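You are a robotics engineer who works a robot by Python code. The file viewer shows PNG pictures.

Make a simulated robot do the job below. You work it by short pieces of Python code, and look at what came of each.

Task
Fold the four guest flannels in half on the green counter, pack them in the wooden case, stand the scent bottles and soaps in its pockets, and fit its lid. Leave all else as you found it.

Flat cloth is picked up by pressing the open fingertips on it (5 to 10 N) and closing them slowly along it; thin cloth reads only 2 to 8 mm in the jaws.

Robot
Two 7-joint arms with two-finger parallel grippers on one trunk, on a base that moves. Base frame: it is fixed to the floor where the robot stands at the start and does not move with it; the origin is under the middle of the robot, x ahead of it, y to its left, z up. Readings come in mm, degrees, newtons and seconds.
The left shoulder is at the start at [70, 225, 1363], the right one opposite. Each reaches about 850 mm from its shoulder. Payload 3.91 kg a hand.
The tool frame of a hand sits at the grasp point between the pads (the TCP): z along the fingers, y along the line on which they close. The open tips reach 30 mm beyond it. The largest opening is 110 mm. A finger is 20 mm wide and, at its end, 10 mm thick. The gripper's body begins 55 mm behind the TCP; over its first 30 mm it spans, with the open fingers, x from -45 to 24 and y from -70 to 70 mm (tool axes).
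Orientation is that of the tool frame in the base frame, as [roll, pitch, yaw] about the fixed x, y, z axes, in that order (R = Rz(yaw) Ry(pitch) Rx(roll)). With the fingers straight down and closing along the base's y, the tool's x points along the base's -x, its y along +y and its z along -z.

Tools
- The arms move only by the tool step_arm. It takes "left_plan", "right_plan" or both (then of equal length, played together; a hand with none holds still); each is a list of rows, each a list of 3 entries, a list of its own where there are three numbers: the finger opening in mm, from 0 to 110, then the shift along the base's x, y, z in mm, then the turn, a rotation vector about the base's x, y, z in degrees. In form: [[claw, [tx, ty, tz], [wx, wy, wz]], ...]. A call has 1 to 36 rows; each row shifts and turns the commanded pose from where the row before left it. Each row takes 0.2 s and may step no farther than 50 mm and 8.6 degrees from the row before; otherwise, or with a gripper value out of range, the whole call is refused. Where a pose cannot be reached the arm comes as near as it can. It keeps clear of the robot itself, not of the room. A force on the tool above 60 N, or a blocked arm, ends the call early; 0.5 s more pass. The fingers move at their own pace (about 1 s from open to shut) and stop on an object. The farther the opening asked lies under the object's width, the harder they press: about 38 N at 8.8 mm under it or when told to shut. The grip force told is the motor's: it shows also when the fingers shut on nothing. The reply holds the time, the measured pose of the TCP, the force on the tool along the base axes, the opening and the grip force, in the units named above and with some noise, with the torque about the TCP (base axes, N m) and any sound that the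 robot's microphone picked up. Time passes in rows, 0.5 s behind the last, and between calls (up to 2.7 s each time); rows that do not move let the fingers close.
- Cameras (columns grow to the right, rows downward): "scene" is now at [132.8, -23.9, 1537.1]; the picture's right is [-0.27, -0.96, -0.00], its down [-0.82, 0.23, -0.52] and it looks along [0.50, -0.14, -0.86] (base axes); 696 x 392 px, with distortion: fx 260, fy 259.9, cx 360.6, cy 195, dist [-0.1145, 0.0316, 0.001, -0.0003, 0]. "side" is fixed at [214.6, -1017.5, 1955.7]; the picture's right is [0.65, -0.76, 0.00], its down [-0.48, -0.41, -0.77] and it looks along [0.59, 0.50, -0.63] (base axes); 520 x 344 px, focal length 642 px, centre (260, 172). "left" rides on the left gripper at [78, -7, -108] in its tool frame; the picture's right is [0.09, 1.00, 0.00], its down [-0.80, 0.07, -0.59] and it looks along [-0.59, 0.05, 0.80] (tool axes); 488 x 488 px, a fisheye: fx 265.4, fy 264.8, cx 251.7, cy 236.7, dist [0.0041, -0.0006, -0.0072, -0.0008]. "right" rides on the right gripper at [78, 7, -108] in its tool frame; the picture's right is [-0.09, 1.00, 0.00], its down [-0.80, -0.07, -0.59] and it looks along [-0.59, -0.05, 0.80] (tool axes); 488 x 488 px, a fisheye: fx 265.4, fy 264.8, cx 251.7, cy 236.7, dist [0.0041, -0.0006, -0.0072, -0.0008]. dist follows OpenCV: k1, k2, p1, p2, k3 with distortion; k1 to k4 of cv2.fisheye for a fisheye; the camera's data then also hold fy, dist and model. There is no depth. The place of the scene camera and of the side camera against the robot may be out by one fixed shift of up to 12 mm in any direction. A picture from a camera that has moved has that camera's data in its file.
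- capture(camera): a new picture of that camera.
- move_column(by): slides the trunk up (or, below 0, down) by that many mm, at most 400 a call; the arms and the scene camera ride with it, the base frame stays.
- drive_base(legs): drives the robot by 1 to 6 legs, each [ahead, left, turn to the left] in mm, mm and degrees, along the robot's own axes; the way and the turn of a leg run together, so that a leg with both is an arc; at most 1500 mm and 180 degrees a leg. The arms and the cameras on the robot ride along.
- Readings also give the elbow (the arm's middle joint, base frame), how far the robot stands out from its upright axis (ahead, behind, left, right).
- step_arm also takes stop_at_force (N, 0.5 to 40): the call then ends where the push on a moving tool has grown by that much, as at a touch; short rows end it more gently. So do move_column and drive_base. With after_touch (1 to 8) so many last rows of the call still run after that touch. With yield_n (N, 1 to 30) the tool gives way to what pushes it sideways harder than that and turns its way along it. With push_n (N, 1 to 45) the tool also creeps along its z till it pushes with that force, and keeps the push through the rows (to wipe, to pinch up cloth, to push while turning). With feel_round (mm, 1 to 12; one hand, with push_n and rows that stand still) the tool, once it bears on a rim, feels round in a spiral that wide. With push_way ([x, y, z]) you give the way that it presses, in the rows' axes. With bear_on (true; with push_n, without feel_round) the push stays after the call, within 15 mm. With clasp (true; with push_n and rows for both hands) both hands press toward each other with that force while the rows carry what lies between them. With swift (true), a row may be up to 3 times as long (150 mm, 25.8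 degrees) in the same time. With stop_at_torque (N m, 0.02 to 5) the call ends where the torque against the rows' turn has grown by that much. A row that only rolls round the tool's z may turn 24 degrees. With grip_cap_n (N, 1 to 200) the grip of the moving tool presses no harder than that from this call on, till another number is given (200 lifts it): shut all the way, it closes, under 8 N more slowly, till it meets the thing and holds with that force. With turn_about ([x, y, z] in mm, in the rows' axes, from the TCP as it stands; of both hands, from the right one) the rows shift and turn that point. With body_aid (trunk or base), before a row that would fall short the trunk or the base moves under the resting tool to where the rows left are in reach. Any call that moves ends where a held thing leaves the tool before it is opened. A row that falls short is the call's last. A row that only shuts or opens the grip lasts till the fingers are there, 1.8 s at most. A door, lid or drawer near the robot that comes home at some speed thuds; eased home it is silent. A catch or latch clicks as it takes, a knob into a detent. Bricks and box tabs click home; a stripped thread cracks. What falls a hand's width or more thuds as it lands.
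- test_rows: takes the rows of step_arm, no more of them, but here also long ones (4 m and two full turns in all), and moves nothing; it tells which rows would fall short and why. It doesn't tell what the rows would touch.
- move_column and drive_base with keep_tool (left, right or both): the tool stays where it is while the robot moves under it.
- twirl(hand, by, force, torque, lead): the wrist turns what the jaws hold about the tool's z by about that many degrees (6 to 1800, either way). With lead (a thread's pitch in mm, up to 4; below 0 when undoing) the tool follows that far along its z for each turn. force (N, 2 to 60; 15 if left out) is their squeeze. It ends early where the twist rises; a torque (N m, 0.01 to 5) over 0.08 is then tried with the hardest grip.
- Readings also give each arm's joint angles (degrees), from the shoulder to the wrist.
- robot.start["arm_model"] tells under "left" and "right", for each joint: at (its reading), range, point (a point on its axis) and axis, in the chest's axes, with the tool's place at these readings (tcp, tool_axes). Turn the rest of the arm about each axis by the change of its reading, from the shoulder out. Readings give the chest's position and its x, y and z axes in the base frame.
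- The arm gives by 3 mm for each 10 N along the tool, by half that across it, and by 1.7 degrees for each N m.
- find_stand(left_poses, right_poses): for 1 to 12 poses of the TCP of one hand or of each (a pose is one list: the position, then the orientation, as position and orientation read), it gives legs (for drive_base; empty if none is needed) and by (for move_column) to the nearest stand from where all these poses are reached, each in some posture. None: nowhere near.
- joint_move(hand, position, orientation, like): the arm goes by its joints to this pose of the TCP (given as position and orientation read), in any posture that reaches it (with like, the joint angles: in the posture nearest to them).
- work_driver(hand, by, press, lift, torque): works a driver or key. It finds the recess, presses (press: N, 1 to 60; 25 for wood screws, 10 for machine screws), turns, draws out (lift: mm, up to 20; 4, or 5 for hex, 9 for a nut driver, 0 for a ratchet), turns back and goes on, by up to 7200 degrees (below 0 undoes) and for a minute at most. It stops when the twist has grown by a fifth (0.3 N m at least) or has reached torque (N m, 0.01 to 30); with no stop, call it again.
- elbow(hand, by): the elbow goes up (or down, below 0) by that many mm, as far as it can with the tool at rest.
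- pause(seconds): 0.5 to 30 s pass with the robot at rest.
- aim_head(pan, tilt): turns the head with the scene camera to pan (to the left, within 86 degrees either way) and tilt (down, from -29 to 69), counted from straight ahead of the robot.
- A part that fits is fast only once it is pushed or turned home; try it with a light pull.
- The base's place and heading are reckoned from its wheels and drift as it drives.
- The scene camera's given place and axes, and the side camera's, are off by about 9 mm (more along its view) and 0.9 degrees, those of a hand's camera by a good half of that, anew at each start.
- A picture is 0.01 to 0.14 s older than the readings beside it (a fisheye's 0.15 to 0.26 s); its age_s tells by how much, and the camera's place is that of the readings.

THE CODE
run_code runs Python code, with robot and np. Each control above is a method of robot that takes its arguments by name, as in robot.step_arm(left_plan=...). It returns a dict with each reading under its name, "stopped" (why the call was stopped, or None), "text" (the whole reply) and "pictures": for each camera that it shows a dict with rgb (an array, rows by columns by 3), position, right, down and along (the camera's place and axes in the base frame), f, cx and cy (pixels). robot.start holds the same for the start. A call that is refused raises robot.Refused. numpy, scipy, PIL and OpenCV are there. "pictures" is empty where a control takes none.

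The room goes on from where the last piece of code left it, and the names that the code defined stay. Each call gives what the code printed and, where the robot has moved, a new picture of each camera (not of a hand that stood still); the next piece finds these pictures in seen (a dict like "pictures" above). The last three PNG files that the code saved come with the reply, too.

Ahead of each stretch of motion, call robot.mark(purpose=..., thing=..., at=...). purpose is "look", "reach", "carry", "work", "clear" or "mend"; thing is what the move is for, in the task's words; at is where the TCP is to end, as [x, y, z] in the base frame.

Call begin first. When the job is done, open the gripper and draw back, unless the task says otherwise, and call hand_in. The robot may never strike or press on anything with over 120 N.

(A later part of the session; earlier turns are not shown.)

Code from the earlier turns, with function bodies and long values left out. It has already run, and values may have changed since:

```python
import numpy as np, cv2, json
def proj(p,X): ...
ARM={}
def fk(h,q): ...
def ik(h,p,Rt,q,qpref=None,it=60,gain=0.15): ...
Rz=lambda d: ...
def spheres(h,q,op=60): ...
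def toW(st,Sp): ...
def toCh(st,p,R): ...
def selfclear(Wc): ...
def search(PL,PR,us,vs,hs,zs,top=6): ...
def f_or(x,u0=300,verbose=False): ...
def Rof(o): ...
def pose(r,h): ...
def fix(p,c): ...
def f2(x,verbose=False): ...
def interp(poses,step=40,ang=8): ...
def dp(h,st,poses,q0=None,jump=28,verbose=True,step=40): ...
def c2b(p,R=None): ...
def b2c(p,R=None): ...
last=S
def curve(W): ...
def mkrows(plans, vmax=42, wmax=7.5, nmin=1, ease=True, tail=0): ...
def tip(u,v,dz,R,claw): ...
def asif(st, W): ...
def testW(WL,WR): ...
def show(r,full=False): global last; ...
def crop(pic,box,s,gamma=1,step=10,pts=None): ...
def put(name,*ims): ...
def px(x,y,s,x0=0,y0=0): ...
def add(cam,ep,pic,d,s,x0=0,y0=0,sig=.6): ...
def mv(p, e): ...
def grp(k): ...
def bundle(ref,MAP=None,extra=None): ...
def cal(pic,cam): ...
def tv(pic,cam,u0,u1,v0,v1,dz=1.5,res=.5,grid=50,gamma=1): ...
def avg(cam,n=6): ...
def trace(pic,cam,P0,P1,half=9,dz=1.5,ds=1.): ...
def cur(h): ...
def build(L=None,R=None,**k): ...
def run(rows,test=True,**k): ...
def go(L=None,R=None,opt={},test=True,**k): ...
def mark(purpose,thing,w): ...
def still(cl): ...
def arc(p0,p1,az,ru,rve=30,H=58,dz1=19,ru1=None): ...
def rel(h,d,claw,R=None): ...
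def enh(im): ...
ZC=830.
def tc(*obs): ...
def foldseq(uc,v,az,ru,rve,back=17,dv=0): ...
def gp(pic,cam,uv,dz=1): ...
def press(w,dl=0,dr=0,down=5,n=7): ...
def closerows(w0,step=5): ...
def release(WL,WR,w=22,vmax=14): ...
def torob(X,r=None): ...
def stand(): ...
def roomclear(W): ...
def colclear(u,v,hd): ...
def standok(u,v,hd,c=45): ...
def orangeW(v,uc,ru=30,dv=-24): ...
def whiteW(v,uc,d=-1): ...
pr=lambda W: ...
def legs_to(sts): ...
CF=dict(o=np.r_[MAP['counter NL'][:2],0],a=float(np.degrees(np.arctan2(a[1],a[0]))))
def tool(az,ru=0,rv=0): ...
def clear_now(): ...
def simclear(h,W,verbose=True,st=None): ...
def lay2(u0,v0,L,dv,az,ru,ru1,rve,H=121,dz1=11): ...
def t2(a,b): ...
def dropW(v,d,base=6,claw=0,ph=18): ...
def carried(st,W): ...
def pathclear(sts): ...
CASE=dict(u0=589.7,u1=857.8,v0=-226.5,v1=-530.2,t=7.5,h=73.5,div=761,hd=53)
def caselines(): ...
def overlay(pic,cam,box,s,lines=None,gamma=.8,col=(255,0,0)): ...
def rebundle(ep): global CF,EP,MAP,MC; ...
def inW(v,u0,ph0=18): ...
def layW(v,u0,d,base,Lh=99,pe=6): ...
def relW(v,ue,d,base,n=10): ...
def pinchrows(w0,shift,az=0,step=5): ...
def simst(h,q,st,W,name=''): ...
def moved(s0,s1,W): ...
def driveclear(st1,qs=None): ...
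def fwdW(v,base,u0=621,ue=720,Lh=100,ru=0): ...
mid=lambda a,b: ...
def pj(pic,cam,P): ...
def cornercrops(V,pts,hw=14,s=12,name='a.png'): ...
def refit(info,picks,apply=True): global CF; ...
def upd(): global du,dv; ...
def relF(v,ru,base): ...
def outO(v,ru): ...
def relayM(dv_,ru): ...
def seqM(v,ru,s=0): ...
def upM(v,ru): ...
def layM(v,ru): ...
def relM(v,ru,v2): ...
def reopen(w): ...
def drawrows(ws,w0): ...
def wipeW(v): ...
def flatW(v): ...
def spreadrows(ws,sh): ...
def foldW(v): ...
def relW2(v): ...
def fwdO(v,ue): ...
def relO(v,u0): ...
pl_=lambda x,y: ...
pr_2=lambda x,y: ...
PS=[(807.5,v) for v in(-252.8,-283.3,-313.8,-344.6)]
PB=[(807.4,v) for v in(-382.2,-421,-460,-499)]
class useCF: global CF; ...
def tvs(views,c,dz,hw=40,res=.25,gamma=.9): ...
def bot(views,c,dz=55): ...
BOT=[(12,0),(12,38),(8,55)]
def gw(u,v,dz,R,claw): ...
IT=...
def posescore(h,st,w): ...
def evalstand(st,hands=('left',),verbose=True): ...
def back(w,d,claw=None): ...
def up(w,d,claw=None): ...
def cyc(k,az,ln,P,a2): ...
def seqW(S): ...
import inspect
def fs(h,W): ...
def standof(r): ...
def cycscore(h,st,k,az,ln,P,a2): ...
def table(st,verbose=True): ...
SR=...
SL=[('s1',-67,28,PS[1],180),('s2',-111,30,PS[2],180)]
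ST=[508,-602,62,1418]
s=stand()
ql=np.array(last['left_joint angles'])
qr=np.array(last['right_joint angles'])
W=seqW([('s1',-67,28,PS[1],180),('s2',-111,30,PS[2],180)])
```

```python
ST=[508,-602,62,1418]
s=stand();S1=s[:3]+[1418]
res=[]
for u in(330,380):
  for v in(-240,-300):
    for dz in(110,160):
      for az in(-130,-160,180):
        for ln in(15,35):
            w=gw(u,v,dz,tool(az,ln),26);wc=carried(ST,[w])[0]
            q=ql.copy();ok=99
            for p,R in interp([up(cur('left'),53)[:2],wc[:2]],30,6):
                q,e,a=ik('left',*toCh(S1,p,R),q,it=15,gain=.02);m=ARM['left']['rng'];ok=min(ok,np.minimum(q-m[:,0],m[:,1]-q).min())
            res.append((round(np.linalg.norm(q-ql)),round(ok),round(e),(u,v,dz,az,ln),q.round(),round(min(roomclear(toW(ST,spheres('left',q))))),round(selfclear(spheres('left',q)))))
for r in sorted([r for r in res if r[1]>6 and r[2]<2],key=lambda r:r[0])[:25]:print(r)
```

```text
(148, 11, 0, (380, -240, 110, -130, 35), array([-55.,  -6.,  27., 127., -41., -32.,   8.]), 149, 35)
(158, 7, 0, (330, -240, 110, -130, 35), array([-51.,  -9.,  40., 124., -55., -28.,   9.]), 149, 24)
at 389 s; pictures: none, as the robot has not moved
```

```python
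def toWp(st,p,R):
    M=Rz(st[2]);return M@p+[st[0],st[1],st[3]],M@R
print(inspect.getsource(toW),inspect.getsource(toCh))
def fq(q,verbose=False,cam=True):
    S=spheres('left',q,26);m=ARM['left']['rng'];mg=np.minimum(q-m[:,0],m[:,1]-q).min()
    rc=min(min(roomclear(toW(list(np.array(S1)+(np.array(ST)-S1)*f),S))) for f in(0,.5,1))
    Wn=toW(ST,S);um=(Wn[:,0]+Wn[:,3]).max();t_,R_,_,_=fk('left',q);p,R=toWp(ST,t_,R_)
    c=p+R@[78,-7,-108];al=R@[-.59,.05,.8];d=np.array([650,-378,ZC+73])-c;ang=np.degrees(np.arccos(d@al/np.linalg.norm(d)))
    pen=max(0,18-mg)+max(0,70-rc)+max(0,um-480)+max(0,40-selfclear(S))+max(0,ZC+140-p[2])+(max(0,ang-35) if cam else 0)
    if verbose:print(q.round(),'marg',mg.round(),'room',round(rc),'umax',round(um),'self',round(selfclear(S)),'tcp',(p-[0,0,ZC]).round(),'z',R[:,2].round(2),'x',R[:,0].round(2),'cam ang',round(ang),'dq',np.linalg.norm(q-ql).round());return p,R
    return np.linalg.norm(q-ql)+10*pen
from scipy.optimize import minimize
RES=[]
for cam in(False,True):
    best=None
    for x0 in([-30,15,30,110,0,-70,40],[0,40,-40,120,-30,-70,40],[-30,30,10,110,30,-80,-30],[10,60,-60,120,-50,-60,120]):
        r=minimize(lambda q:fq(q,cam=cam),np.array(x0,float),method='Powell',options=dict(maxfev=2500))
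        RES.append(fq(r.x,True));
```

```text
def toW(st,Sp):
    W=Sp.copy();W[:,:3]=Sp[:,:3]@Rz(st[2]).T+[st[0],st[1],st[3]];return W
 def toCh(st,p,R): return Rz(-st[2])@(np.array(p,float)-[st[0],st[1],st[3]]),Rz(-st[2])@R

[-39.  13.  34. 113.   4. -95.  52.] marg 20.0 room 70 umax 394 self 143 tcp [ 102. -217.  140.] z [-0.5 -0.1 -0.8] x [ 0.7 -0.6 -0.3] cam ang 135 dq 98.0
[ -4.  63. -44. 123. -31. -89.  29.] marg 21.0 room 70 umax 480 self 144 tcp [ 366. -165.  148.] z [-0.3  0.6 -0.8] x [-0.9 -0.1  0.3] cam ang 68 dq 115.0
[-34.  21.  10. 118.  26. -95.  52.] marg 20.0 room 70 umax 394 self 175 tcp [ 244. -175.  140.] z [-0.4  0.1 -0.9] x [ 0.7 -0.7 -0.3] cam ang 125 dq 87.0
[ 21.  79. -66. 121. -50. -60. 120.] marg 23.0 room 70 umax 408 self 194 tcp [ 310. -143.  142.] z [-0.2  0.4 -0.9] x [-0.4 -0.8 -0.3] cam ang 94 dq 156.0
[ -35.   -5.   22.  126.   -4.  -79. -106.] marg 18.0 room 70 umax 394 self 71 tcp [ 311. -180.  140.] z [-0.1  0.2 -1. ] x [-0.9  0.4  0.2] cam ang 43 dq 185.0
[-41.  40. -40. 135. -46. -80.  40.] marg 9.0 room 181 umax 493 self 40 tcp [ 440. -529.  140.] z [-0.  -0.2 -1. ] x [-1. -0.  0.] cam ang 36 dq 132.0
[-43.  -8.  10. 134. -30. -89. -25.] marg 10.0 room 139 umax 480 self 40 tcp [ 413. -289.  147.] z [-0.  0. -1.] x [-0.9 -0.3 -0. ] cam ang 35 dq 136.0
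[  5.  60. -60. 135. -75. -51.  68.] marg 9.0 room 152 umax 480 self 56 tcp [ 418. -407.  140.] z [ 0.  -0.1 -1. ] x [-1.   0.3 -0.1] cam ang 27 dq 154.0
at 389 s; pictures: none, as the robot has not moved
```

```python
pL,RL=RES[2];wL=(np.array([255,-195,ZC+150]),RL,26)
SR=[('b1',-90,8,PB[3],-90),('b2',-90,12,PB[2],-90),('b3',-105,15,PB[1],-90),('b4',-125,27,PB[0],-90),('s4',-173,27,PS[0],-90),('s1',-67,30,PS[1],0),('s2',-111,30,PS[2],0),('s3',-67,27,PS[3],0)]
g1=gw(*IT['b1'],36,tool(-90,8),50);wR=back(g1,80)
cL,cR=carried(ST,[wL])[0],carried(ST,[wR])[0];print(cL[0]-[0,0,ZC],cR[0]-[0,0,ZC])
print(testW(asif(ST,[wL]),asif(ST,[wR])))
q1=simst('left',ql,S1,[up(cur('left'),53),cL]);q2=simst('right',qr,S1,[up(cur('right'),53),cR])
for f in(0,.25,.5,.75,1):
    st=list(np.array(S1)+(np.array(ST)-S1)*f);print(np.round(roomclear(toW(st,spheres('left',q1,26)))),np.round(roomclear(toW(st,spheres('right',q2,50)))))
print('path',pathclear([ST[:3]]),legs_to([ST[:3]]))
# true arc of the leg
a,l,t_=legs_to([ST[:3]])[0];P=np.array(s[:2]);hd=s[2];o=[]
for i in range(20):
    P=P+Rz(hd+t_/40)[:2,:2]@[a/20,l/20];hd+=t_/20;o.append(round(colclear(*P,hd)))
print(o,P,hd)
q=q2
for a_ in SR:
    W=cyc(*a_);q=simst('right',q,ST,W,a_[0])
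    print(testW(asif(ST,[wL]*7),asif(ST,[wR]+W)))
```

```text
[ 261.3 -189.2  150. ] [ 591.9 -390.   135. ]
every row is in reach
 left wall,rail,back,counter [145.  87. 444. 184.] err 0.0 marg -18.0 q [-38.  26.   4. 122.  36. -97.  50.]
 right wall,rail,back,counter [325. 256. 445. 186.] err 0.0 marg 17.0 q [  70.    1. -102.   74.  -67.  -21.  132.]
[145.  92. 870. 184.] [325. 256. 524. 186.]
[123.  79. 868. 184.] [268. 200. 462. 186.]
[111.  76. 867. 184.] [219. 151. 409. 186.]
[110.  80. 864. 184.] [178. 111. 364. 186.]
[119.  89. 842. 184.] [145.  79. 326. 186.]
path 53 [[228.9, -137.5, 32.85]]
[68, 70, 72, 74, 75, 76, 77, 77, 77, 77, 76, 75, 73, 72, 69, 67, 64, 61, 57, 53] [ 508. -602.] 61.9972834347526
b1 right wall,rail,back,counter [134.  78. 164. 107.] err 0.0 marg 6.0 q [ 29.  74. -80. 132. -47. -45.  98.]
every row is in reach
b2 right wall,rail,back,counter [100.  51. 175. 105.] err 0.0 marg 13.0 q [ 19.  70. -67. 129. -47. -46.  94.]
every row is in reach
b3 right wall,rail,back,counter [135.  89. 162. 104.] err 0.0 marg 17.0 q [ 15.  64. -59. 126. -49. -47.  92.]
every row is in reach
b4 right wall,rail,back,counter [129. 113.  35.  94.] err 0.0 marg 4.0 q [  3.  64. -54. 125. -21. -45.  68.]
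every row is in reach
s4 right wall,rail,back,counter [249. 179.  28. 104.] err 0.0 marg 26.0 q [ 14.  38. -42. 107. -47. -51.  71.]
every row is in reach
s1 right wall,rail,back,counter [ 60.  36. 193.  97.] err 0.0 marg 9.0 q [ 55.  40. -78.  81. -71.   6.   6.]
every row is in reach
s2 right wall,rail,back,counter [ 67.  42. 182.  97.] err 0.0 marg 12.0 q [ 54.  46. -79.  88. -68.   6.   8.]
every row is in reach
s3 right wall,rail,back,counter [ 86.  54. 169. 104.] err 0.0 marg 17.0 q [ 54.  51. -83.  97. -65.   3.  11.]
every row is in reach
at 389 s; pictures: scene, side
```

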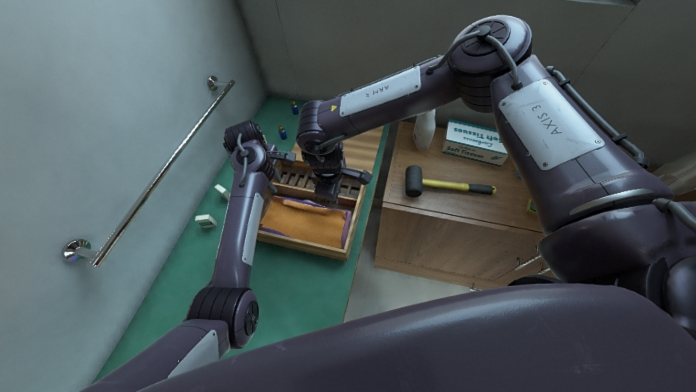

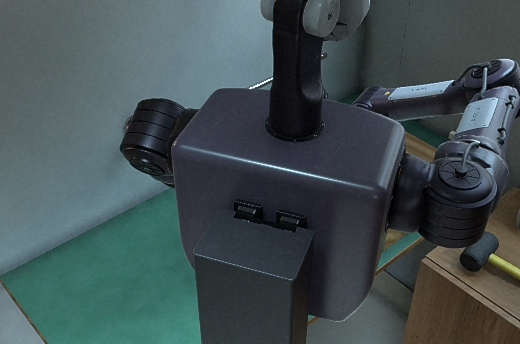

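```python
mark('reach','scent bottle',g1)
r=robot.move_column(by=53);show(r)
r=go([cL],[cR],tail=0)
print(stand(),driveclear(ST[:3]))
```

```text
t 390.4 stopped None base [730.3, -590.7, 22.1] chest z 1414.0
left tip(c) [ 727.9 -285.2  986.6] z-axis [0.1, 0.0, -0.99] az -90.1 F [1.2, 1.5, 0.6] w 26.2 g 0.1 q [28, -7, -15, 72, 25, -95, 52] elb [ 365. -396. 1162.]
right tip(c) [ 727.6 -467.1  987. ] z-axis [0.1, 0.0, -0.99] az -89.9 F [-0.4, -1.2, -1.1] w 25.6 g 0.0 q [95, 10, -124, 83, -59, 2, 103] elb [ 703. -716. 1430.]
rows 13
t 394.2 stopped None base [730.3, -590.7, 22.1] chest z 1411.4
left tip(c) [ 252.9 -182.5  953.4] z-axis [-0.28, 0.25, -0.93] az -77.1 F [1.9, 0.9, 0.9] w 26.2 g 0.0 q [-40, 27, 4, 125, 40, -97, 48] elb [   4. -391. 1195.]
right tip(c) [ 594.6 -387.3  936. ] z-axis [0.08, 0.12, -0.99] az -123.0 F [1.0, -0.3, -0.3] w 49.6 g 0.0 q [80, -2, -114, 79, -60, -12, 143] elb [ 668. -664. 1353.]
  > left joints allow a turn about the tool's z of: [50.0, -140.0]
  > right joints allow a turn about the tool's z of: [80.0, -140.0]
[np.float64(253.0900354934332), np.float64(-668.3381930096306), np.float64(29.147283434752637), 1411.4] {'left': array([117.,  84., 842., 188.]), 'right': array([153.,  86., 331., 189.])}
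at 394 s; pictures: scene, right, left, side
```

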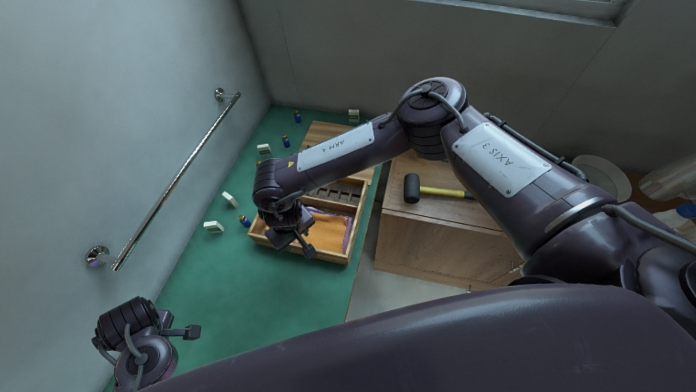

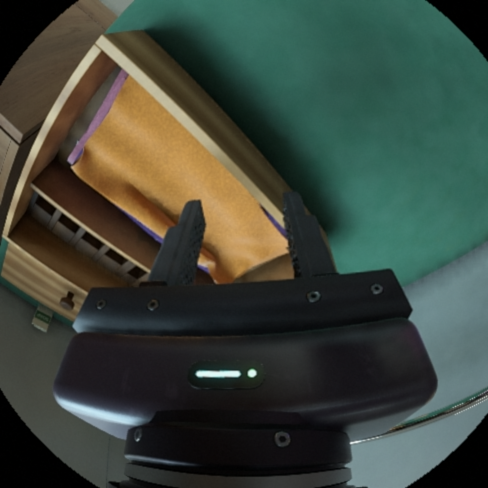

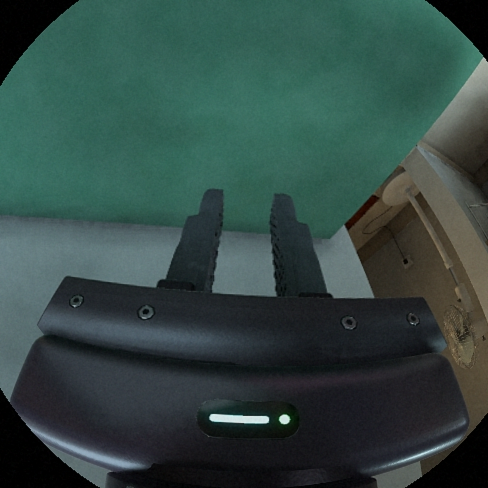

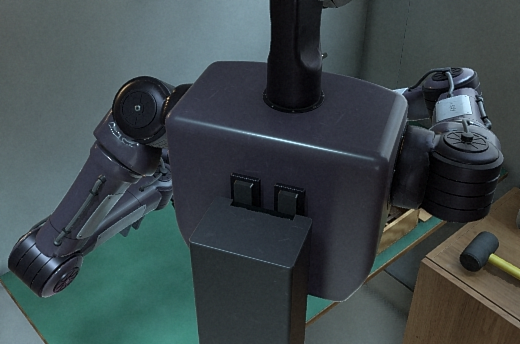

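```python
Vpre={c:avg(c,4) for c in ['scene','right']};CFpre=dict(CF)
r=robot.drive_base(legs=legs_to([ST[:3]]));show(r);print(stand())
V={c:avg(c,5) for c in ['scene','right']}
put('b.png',overlay(V['scene'],'scene',(200,60,560,330),4))
put('c.png',overlay(V['right'],'right',(0,0,488,330),3))
```

```text
t 396.7 stopped None base [988.8, -557.4, 54.2] chest z 1411.4
left tip(c) [ 246.9 -194.3  953.7] z-axis [-0.38, 0.06, -0.92] az -44.8 F [1.8, 1.7, 1.0] w 26.2 g 0.2 q [-40, 27, 4, 125, 40, -97, 48] elb [ 147. -504. 1195.]
right tip(c) [ 645.  -184.2  935.4] z-axis [0.0, 0.14, -0.99] az -90.6 F [0.7, -0.5, 0.2] w 49.6 g 0.0 q [80, -2, -114, 79, -60, -12, 143] elb [ 855. -379. 1353.]
[np.float64(505.55160644875417), np.float64(-603.574814540225), np.float64(61.24728343475264), 1411.4]
at 397 s; pictures: scene, right, left, side, b.png, c.png
```

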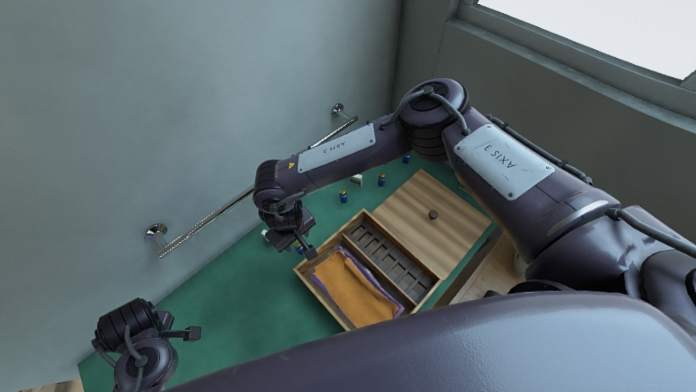

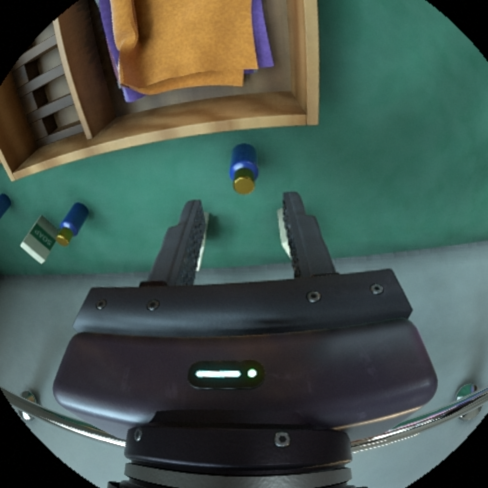

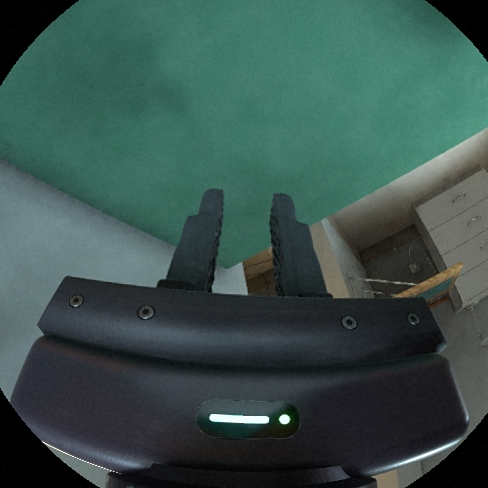

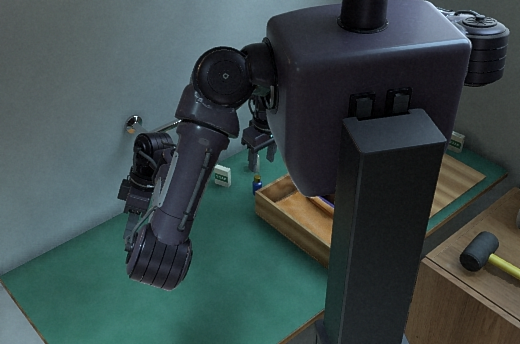

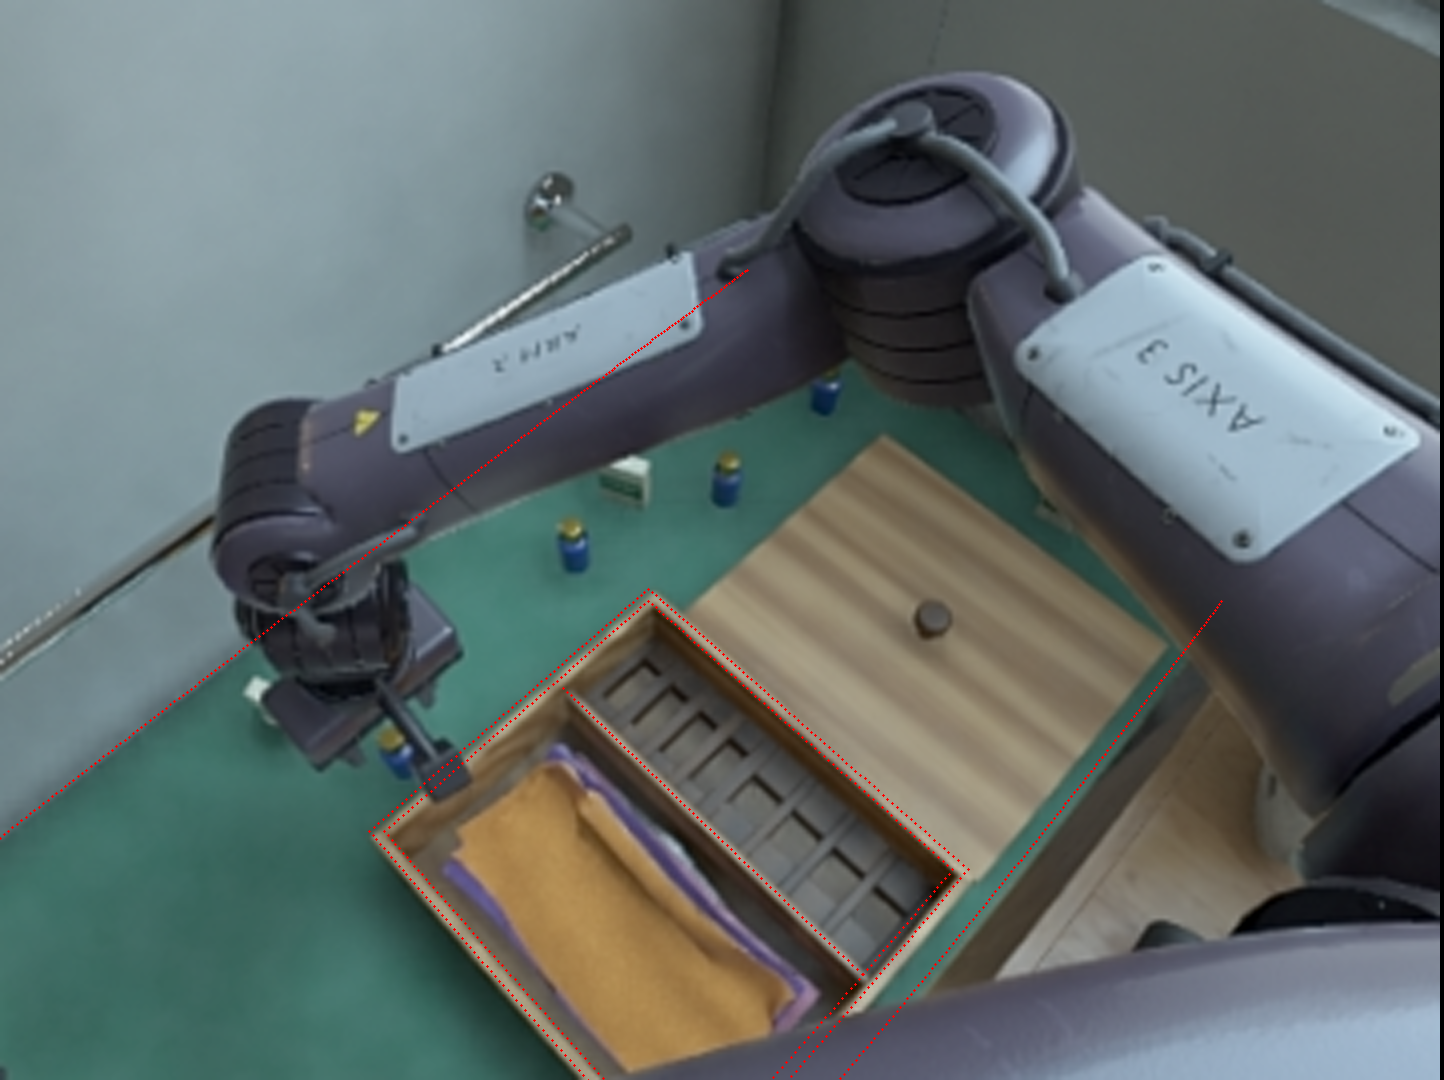

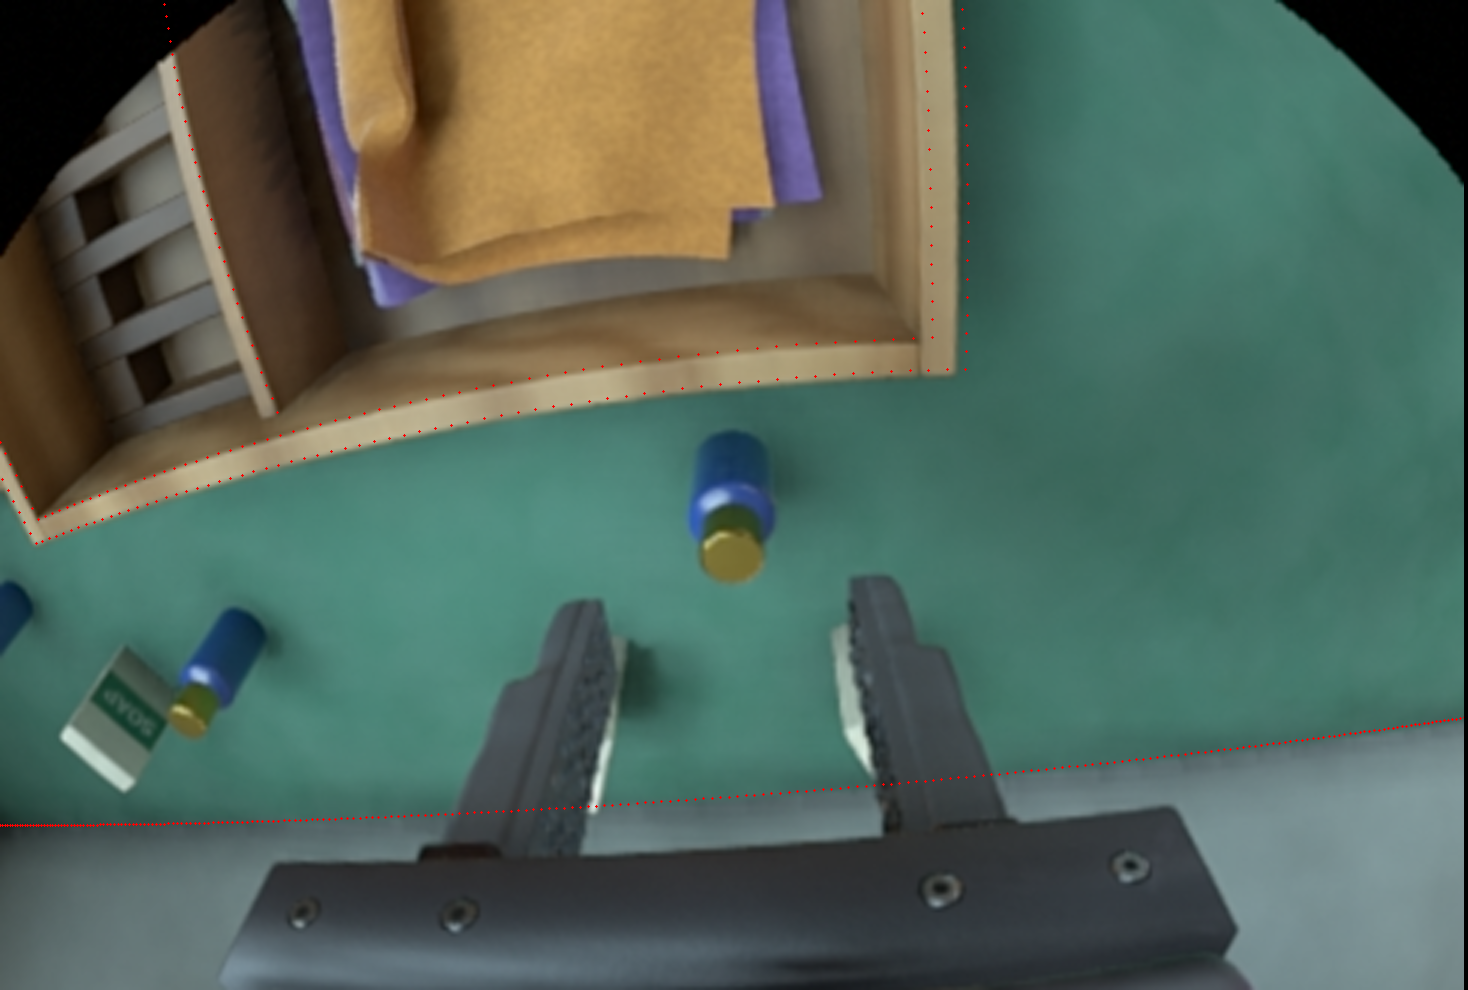

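```python
info=cornercrops(V,[('right',(589.3,-226,73.4)),('right',(859,-225.8,73.4)),('scene',(859,-225.8,73.4)),('scene',(857.3,-530,73.4)),('scene',(589.3,-226,73.4))],hw=12,s=12)
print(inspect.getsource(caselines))
```

```text
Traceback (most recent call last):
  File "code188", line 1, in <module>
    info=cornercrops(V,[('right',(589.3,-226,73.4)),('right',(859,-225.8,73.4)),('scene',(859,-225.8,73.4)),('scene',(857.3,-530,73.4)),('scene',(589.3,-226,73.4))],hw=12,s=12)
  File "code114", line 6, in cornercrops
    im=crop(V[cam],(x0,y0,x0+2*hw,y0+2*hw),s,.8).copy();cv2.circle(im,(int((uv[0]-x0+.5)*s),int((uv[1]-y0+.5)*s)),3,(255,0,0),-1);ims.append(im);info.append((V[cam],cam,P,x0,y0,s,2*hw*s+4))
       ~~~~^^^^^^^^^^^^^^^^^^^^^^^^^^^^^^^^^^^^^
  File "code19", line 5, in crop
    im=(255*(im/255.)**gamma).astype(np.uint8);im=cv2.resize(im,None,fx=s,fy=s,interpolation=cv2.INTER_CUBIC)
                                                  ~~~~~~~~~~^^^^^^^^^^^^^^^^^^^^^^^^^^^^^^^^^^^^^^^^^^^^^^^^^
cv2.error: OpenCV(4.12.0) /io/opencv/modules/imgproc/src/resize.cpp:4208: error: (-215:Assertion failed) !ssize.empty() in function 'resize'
at 397 s; pictures: none, as the robot has not moved
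```

```python
info=cornercrops(V,[('right',(589.3,-226,73.4)),('right',(859,-225.8,73.4)),('scene',(859,-225.8,73.4)),('scene',(857.3,-530,73.4)),('scene',(589.3,-226,73.4))],hw=10,s=14)
print(BOT)
```

```text
[(12, 0), (12, 38), (8, 55)]
at 397 s; pictures: a.png
```

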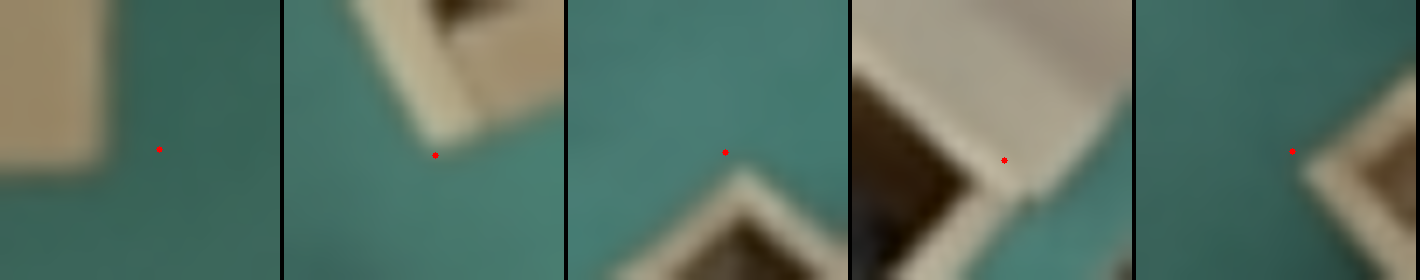

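```python
print(gp(V['right'],'right',(info[0][3]+110/14-.5,info[0][4]+172/14-.5),73.4),gp(V['right'],'right',(info[1][3]+(432-284)/14-.5,info[1][4]+158/14-.5),73.4))
refit(info,[(110,172),(432,158),None,None,None]);upd()
def ring(im,pic,cam,c,r_,z,box,s,col=(255,0,0),n=36):
    a=np.linspace(0,2*np.pi,n)
    for q in pj(pic,cam,np.c_[c[0]+r_*np.cos(a),c[1]+r_*np.sin(a),0*a+z]):cv2.circle(im,(int((q[0]-box[0]+.5)*s),int((q[1]-box[1]+.5)*s)),1,col,-1)
def botv(pic,cam,c,z0=0,hw=36,s=10,prof=((12,0),(12,38),(8.5,57))):
    uv=pj(pic,cam,[c[0],c[1],z0+28])[0];box=(max(0,int(uv[0])-hw),max(0,int(uv[1])-hw),int(uv[0])+hw,int(uv[1])+hw);im=crop(pic,box,s,.7).copy()
    for r_,z in prof:ring(im,pic,cam,c,r_,z+z0,box,s)
    return im
put('a.png',botv(V['right'],'right',IT['b1']),botv(V['right'],'right',IT['b2']))
print(CASE)
```

```text
[ 591.7 -224.9] [ 859.5 -225.7]
shift [ 3.1  2.4 -0.2] res [ 0.3 -0.  -0.8  0.5 -0.2]
{'o': array([564.2, 106. ,   0. ]), 'a': np.float64(-7.208862223249605)} [ 504.5 -604.9   61.4 1411.4]
{'u0': 589.7, 'u1': 857.8, 'v0': -226.5, 'v1': -530.2, 't': 7.5, 'h': 73.5, 'div': 761, 'hd': 53}
at 397 s; pictures: a.png
```

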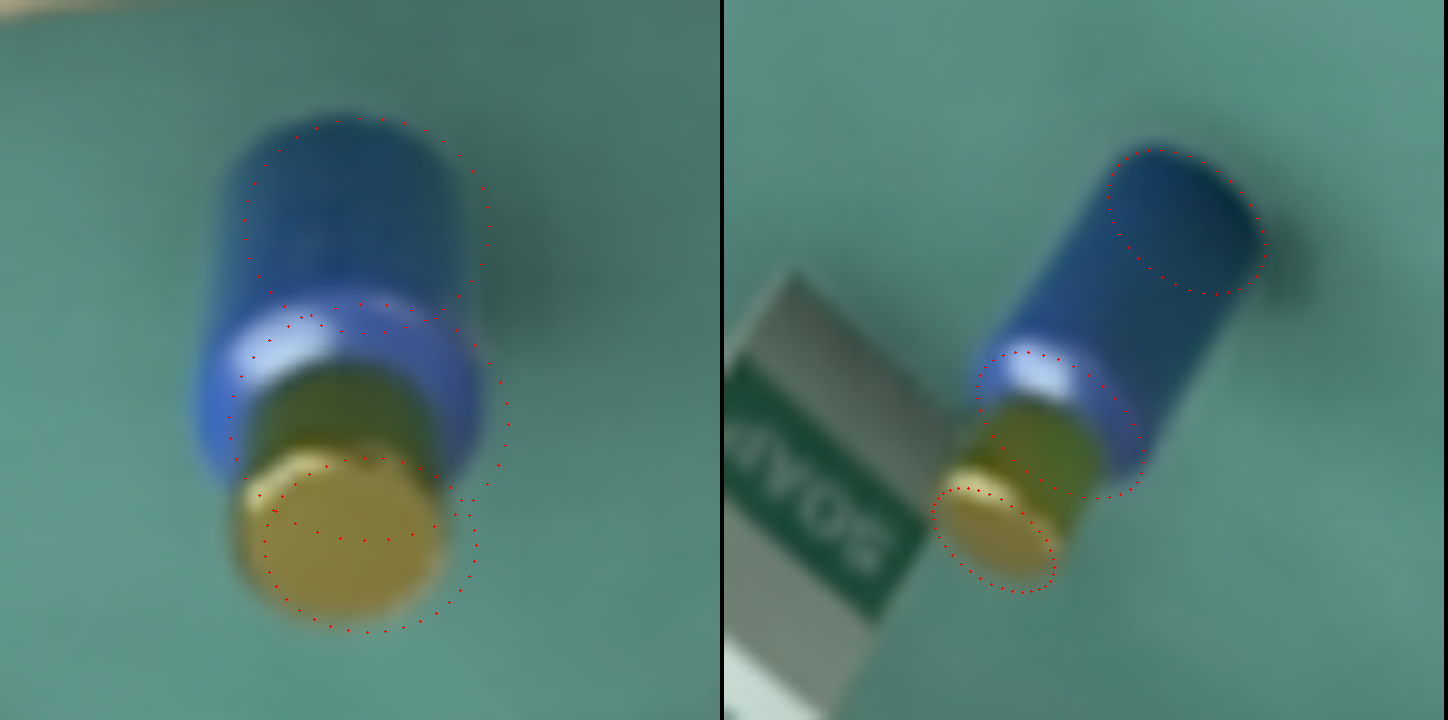

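```python
IT['b1']=(643.9,-171.2)
def fingerv(pic,cam='right',w=None,box=(160,160,340,300),s=6):
    p,R=pose(last,cam);w=w or last[cam+'_gripper_width'];im=crop(pic,box,s,.6).copy();pc=cal(pic,cam)
    for sg in(-1,1):
        for x in(-10,10):
            for z in np.arange(0,30.1,3):
                for y in(w/2,w/2+10):
                    q=np.ravel(proj(pc,p+R@[x,sg*y,z]));cv2.circle(im,(int((q[0]-box[0]+.5)*s),int((q[1]-box[1]+.5)*s)),1,(255,0,0),-1)
    return im
put('a.png',botv(V['right'],'right',IT['b1'],prof=((12.2,0),(12.2,37),(8.5,56)),s=9),fingerv(V['right'],s=5))
```

```text
at 397 s; pictures: a.png
```

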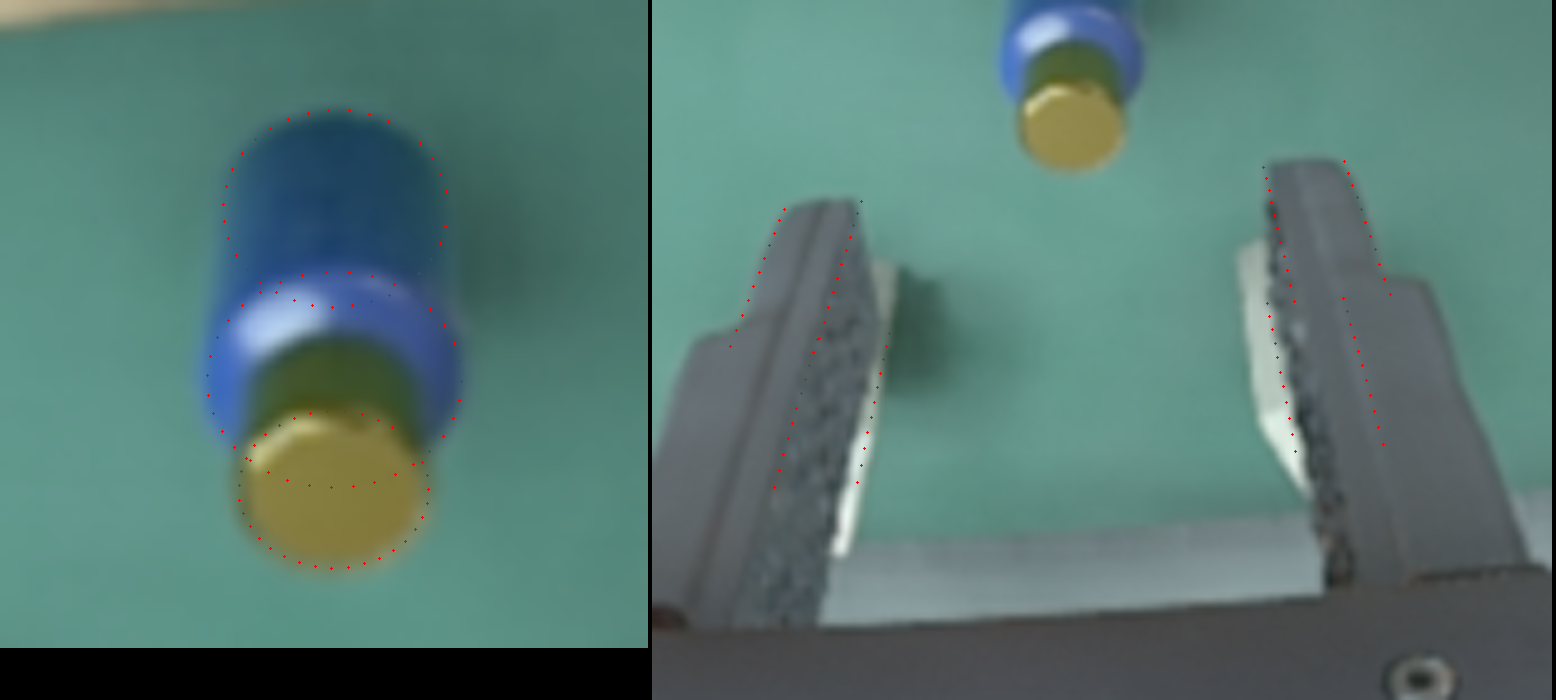

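```python
GZ={'b':35,'s':45};FL=5.7;INS=25.5
def at(P,zb,az,ln,claw,kind):return gw(P[0],P[1],GZ[kind]+zb,tool(az,ln),claw)   # hand pose with the item's foot at height zb
def grab(k,az,ln,op,cl,thing,via=[]):
    g=at(IT[k],0,az,ln,op,k[0]);mark('reach',thing,g)
    rows=build(None,via+[back(g,30),g],vmax=30)
    rows['right_plan']+=still([op,cl,cl])
    r=run(rows);return g
def carry(k,az,ln,P,a2,cl,thing,hover=8,mid=None,H=90):
    kd=k[0];p0=np.array(IT[k]);P=np.array(P,float);d=(P-p0)/np.linalg.norm(P-p0)
    W=[at(p0,25,az,ln,cl,kd),at(p0+d*4,62,az,ln,cl,kd)]
    W+=mid or [at(p0+d*30,H,az+(a2-az)*.1,ln,cl,kd)]
    W+=[at(P-d*35,H,a2,ln,cl,kd),at(P-d*2,68,a2,ln,cl,kd),at(P,48,a2,ln,cl,kd),at(P,INS+hover,a2,ln,cl,kd)]
    return W
def runcarry(W,P,a2,ln,kd,thing):
    mark('carry',thing,at(P,FL,a2,ln,0,kd));simclear('right',W);return go(None,W,vmax=36,tail=2)
g=grab('b1',-90,8,40,19,'scent bottle')
w=last['right_gripper_width']
if 20<w<27:
    W=carry('b1',-90,8,PB[3],-90,19,'scent bottle');r=runcarry(W,PB[3],-90,8,'b','scent bottle')
```

```text
t 398.7 stopped None base [988.8, -557.4, 54.2] chest z 1411.7
left tip(c) [ 243.7 -197.4  953.6] z-axis [-0.37, 0.06, -0.93] az -44.5 F [0.7, 1.9, 1.0] w 26.2 g 0.0 q [-40, 27, 4, 125, 40, -97, 48] elb [ 146. -507. 1195.]
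right tip(c) [ 642.8 -170.4  855.5] z-axis [0.0, 0.14, -0.99] az -90.0 F [-0.6, -0.9, 0.2] w 24.4 g 22.0 q [71, -8, -121, 61, -51, -10, 134] elb [ 815. -380. 1306.]
  > right joints allow a turn about the tool's z of: [140.0, -330.0]
right wall,rail,back,counter [135.  80. 154. 106.] err 0.0 q [  63.   66. -123.  125.  -32.  -41.  100.]
rows 18
t 403.2 stopped None base [988.8, -557.4, 54.2] chest z 1411.3
left tip(c) [ 244.6 -198.   954.2] z-axis [-0.37, 0.06, -0.93] az -44.5 F [0.9, 1.4, 0.5] w 26.2 g 0.1 q [-40, 27, 4, 125, 40, -97, 47] elb [ 147. -507. 1194.]
right tip(c) [ 807.5 -497.1  888.4] z-axis [-0.0, 0.14, -0.99] az -90.0 F [0.3, -0.9, -1.0] w 24.4 g 21.9 q [62, 66, -124, 126, -31, -42, 99] elb [1028. -676. 1339.]
  > right joints allow a turn about the tool's z of: [80.0, -280.0]
at 403 s; pictures: scene, right, side
```

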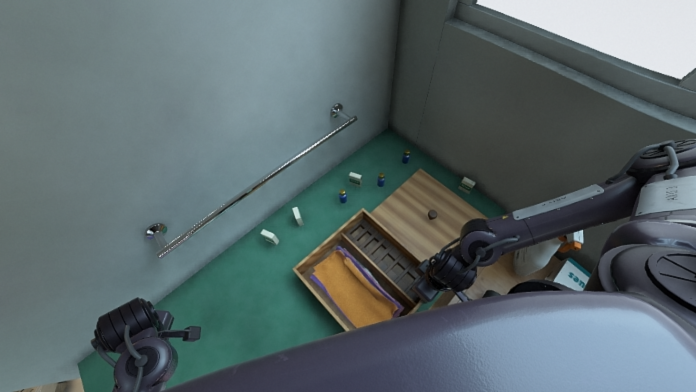

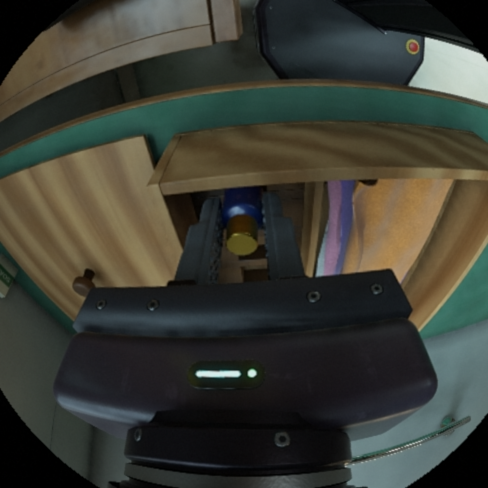

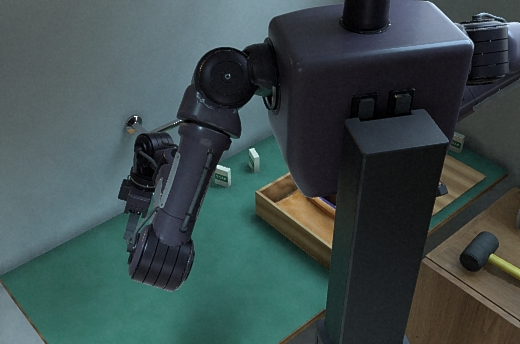

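```python
def rectl(u0,u1,v0,v1,z):
    P=[(u0,v0,z),(u1,v0,z),(u1,v1,z),(u0,v1,z),(u0,v0,z)];return list(zip(P[:-1],P[1:]))
def pocketlines():
    L=[]
    for u,v in PS:L+=rectl(u-23,u+23,v-9.75,v+9.75,INS)
    for u,v in PB:L+=rectl(u-15,u+15,v-15,v+15,INS)
    return L
def ov(pic,cam,box,s,lines,gamma=.55,step=2.5,col=(255,0,0),im=None):
    im=crop(pic,box,s,gamma).copy() if im is None else im
    for a,b in lines:
        n=max(2,int(np.linalg.norm(np.subtract(a,b))/step))
        for q in pj(pic,cam,np.linspace(a,b,n)):
            if np.abs(q).max()<2000:cv2.circle(im,(int((q[0]-box[0]+.5)*s),int((q[1]-box[1]+.5)*s)),1,col,-1)
    return im
def Gnow():
    p,R,_=cur('right');return p+20*R[:,2]-[0,0,ZC]
CASE.update(u0=589.3,u1=858,v0=-226,v1=-530.6,t=8)
V={c:avg(c,8) for c in ['scene','right']};VB1=V
G=Gnow();print(G)
box=(130,110,380,300);im=ov(V['right'],'right',box,6,caselines()[:9]+pocketlines())
for r_,z in((12.2,0),(12.2,37),(8.5,56)):ring(im,V['right'],'right',G,r_,G[2]-35+z,box,6,(0,255,0))
put('a.png',im)
put('b.png',ov(V['scene'],'scene',(325,195,455,325),9,caselines()[:9]+pocketlines(),.8,4))
```

```text
[ 807.5 -498.6   68.3]
at 403 s; pictures: a.png, b.png
```

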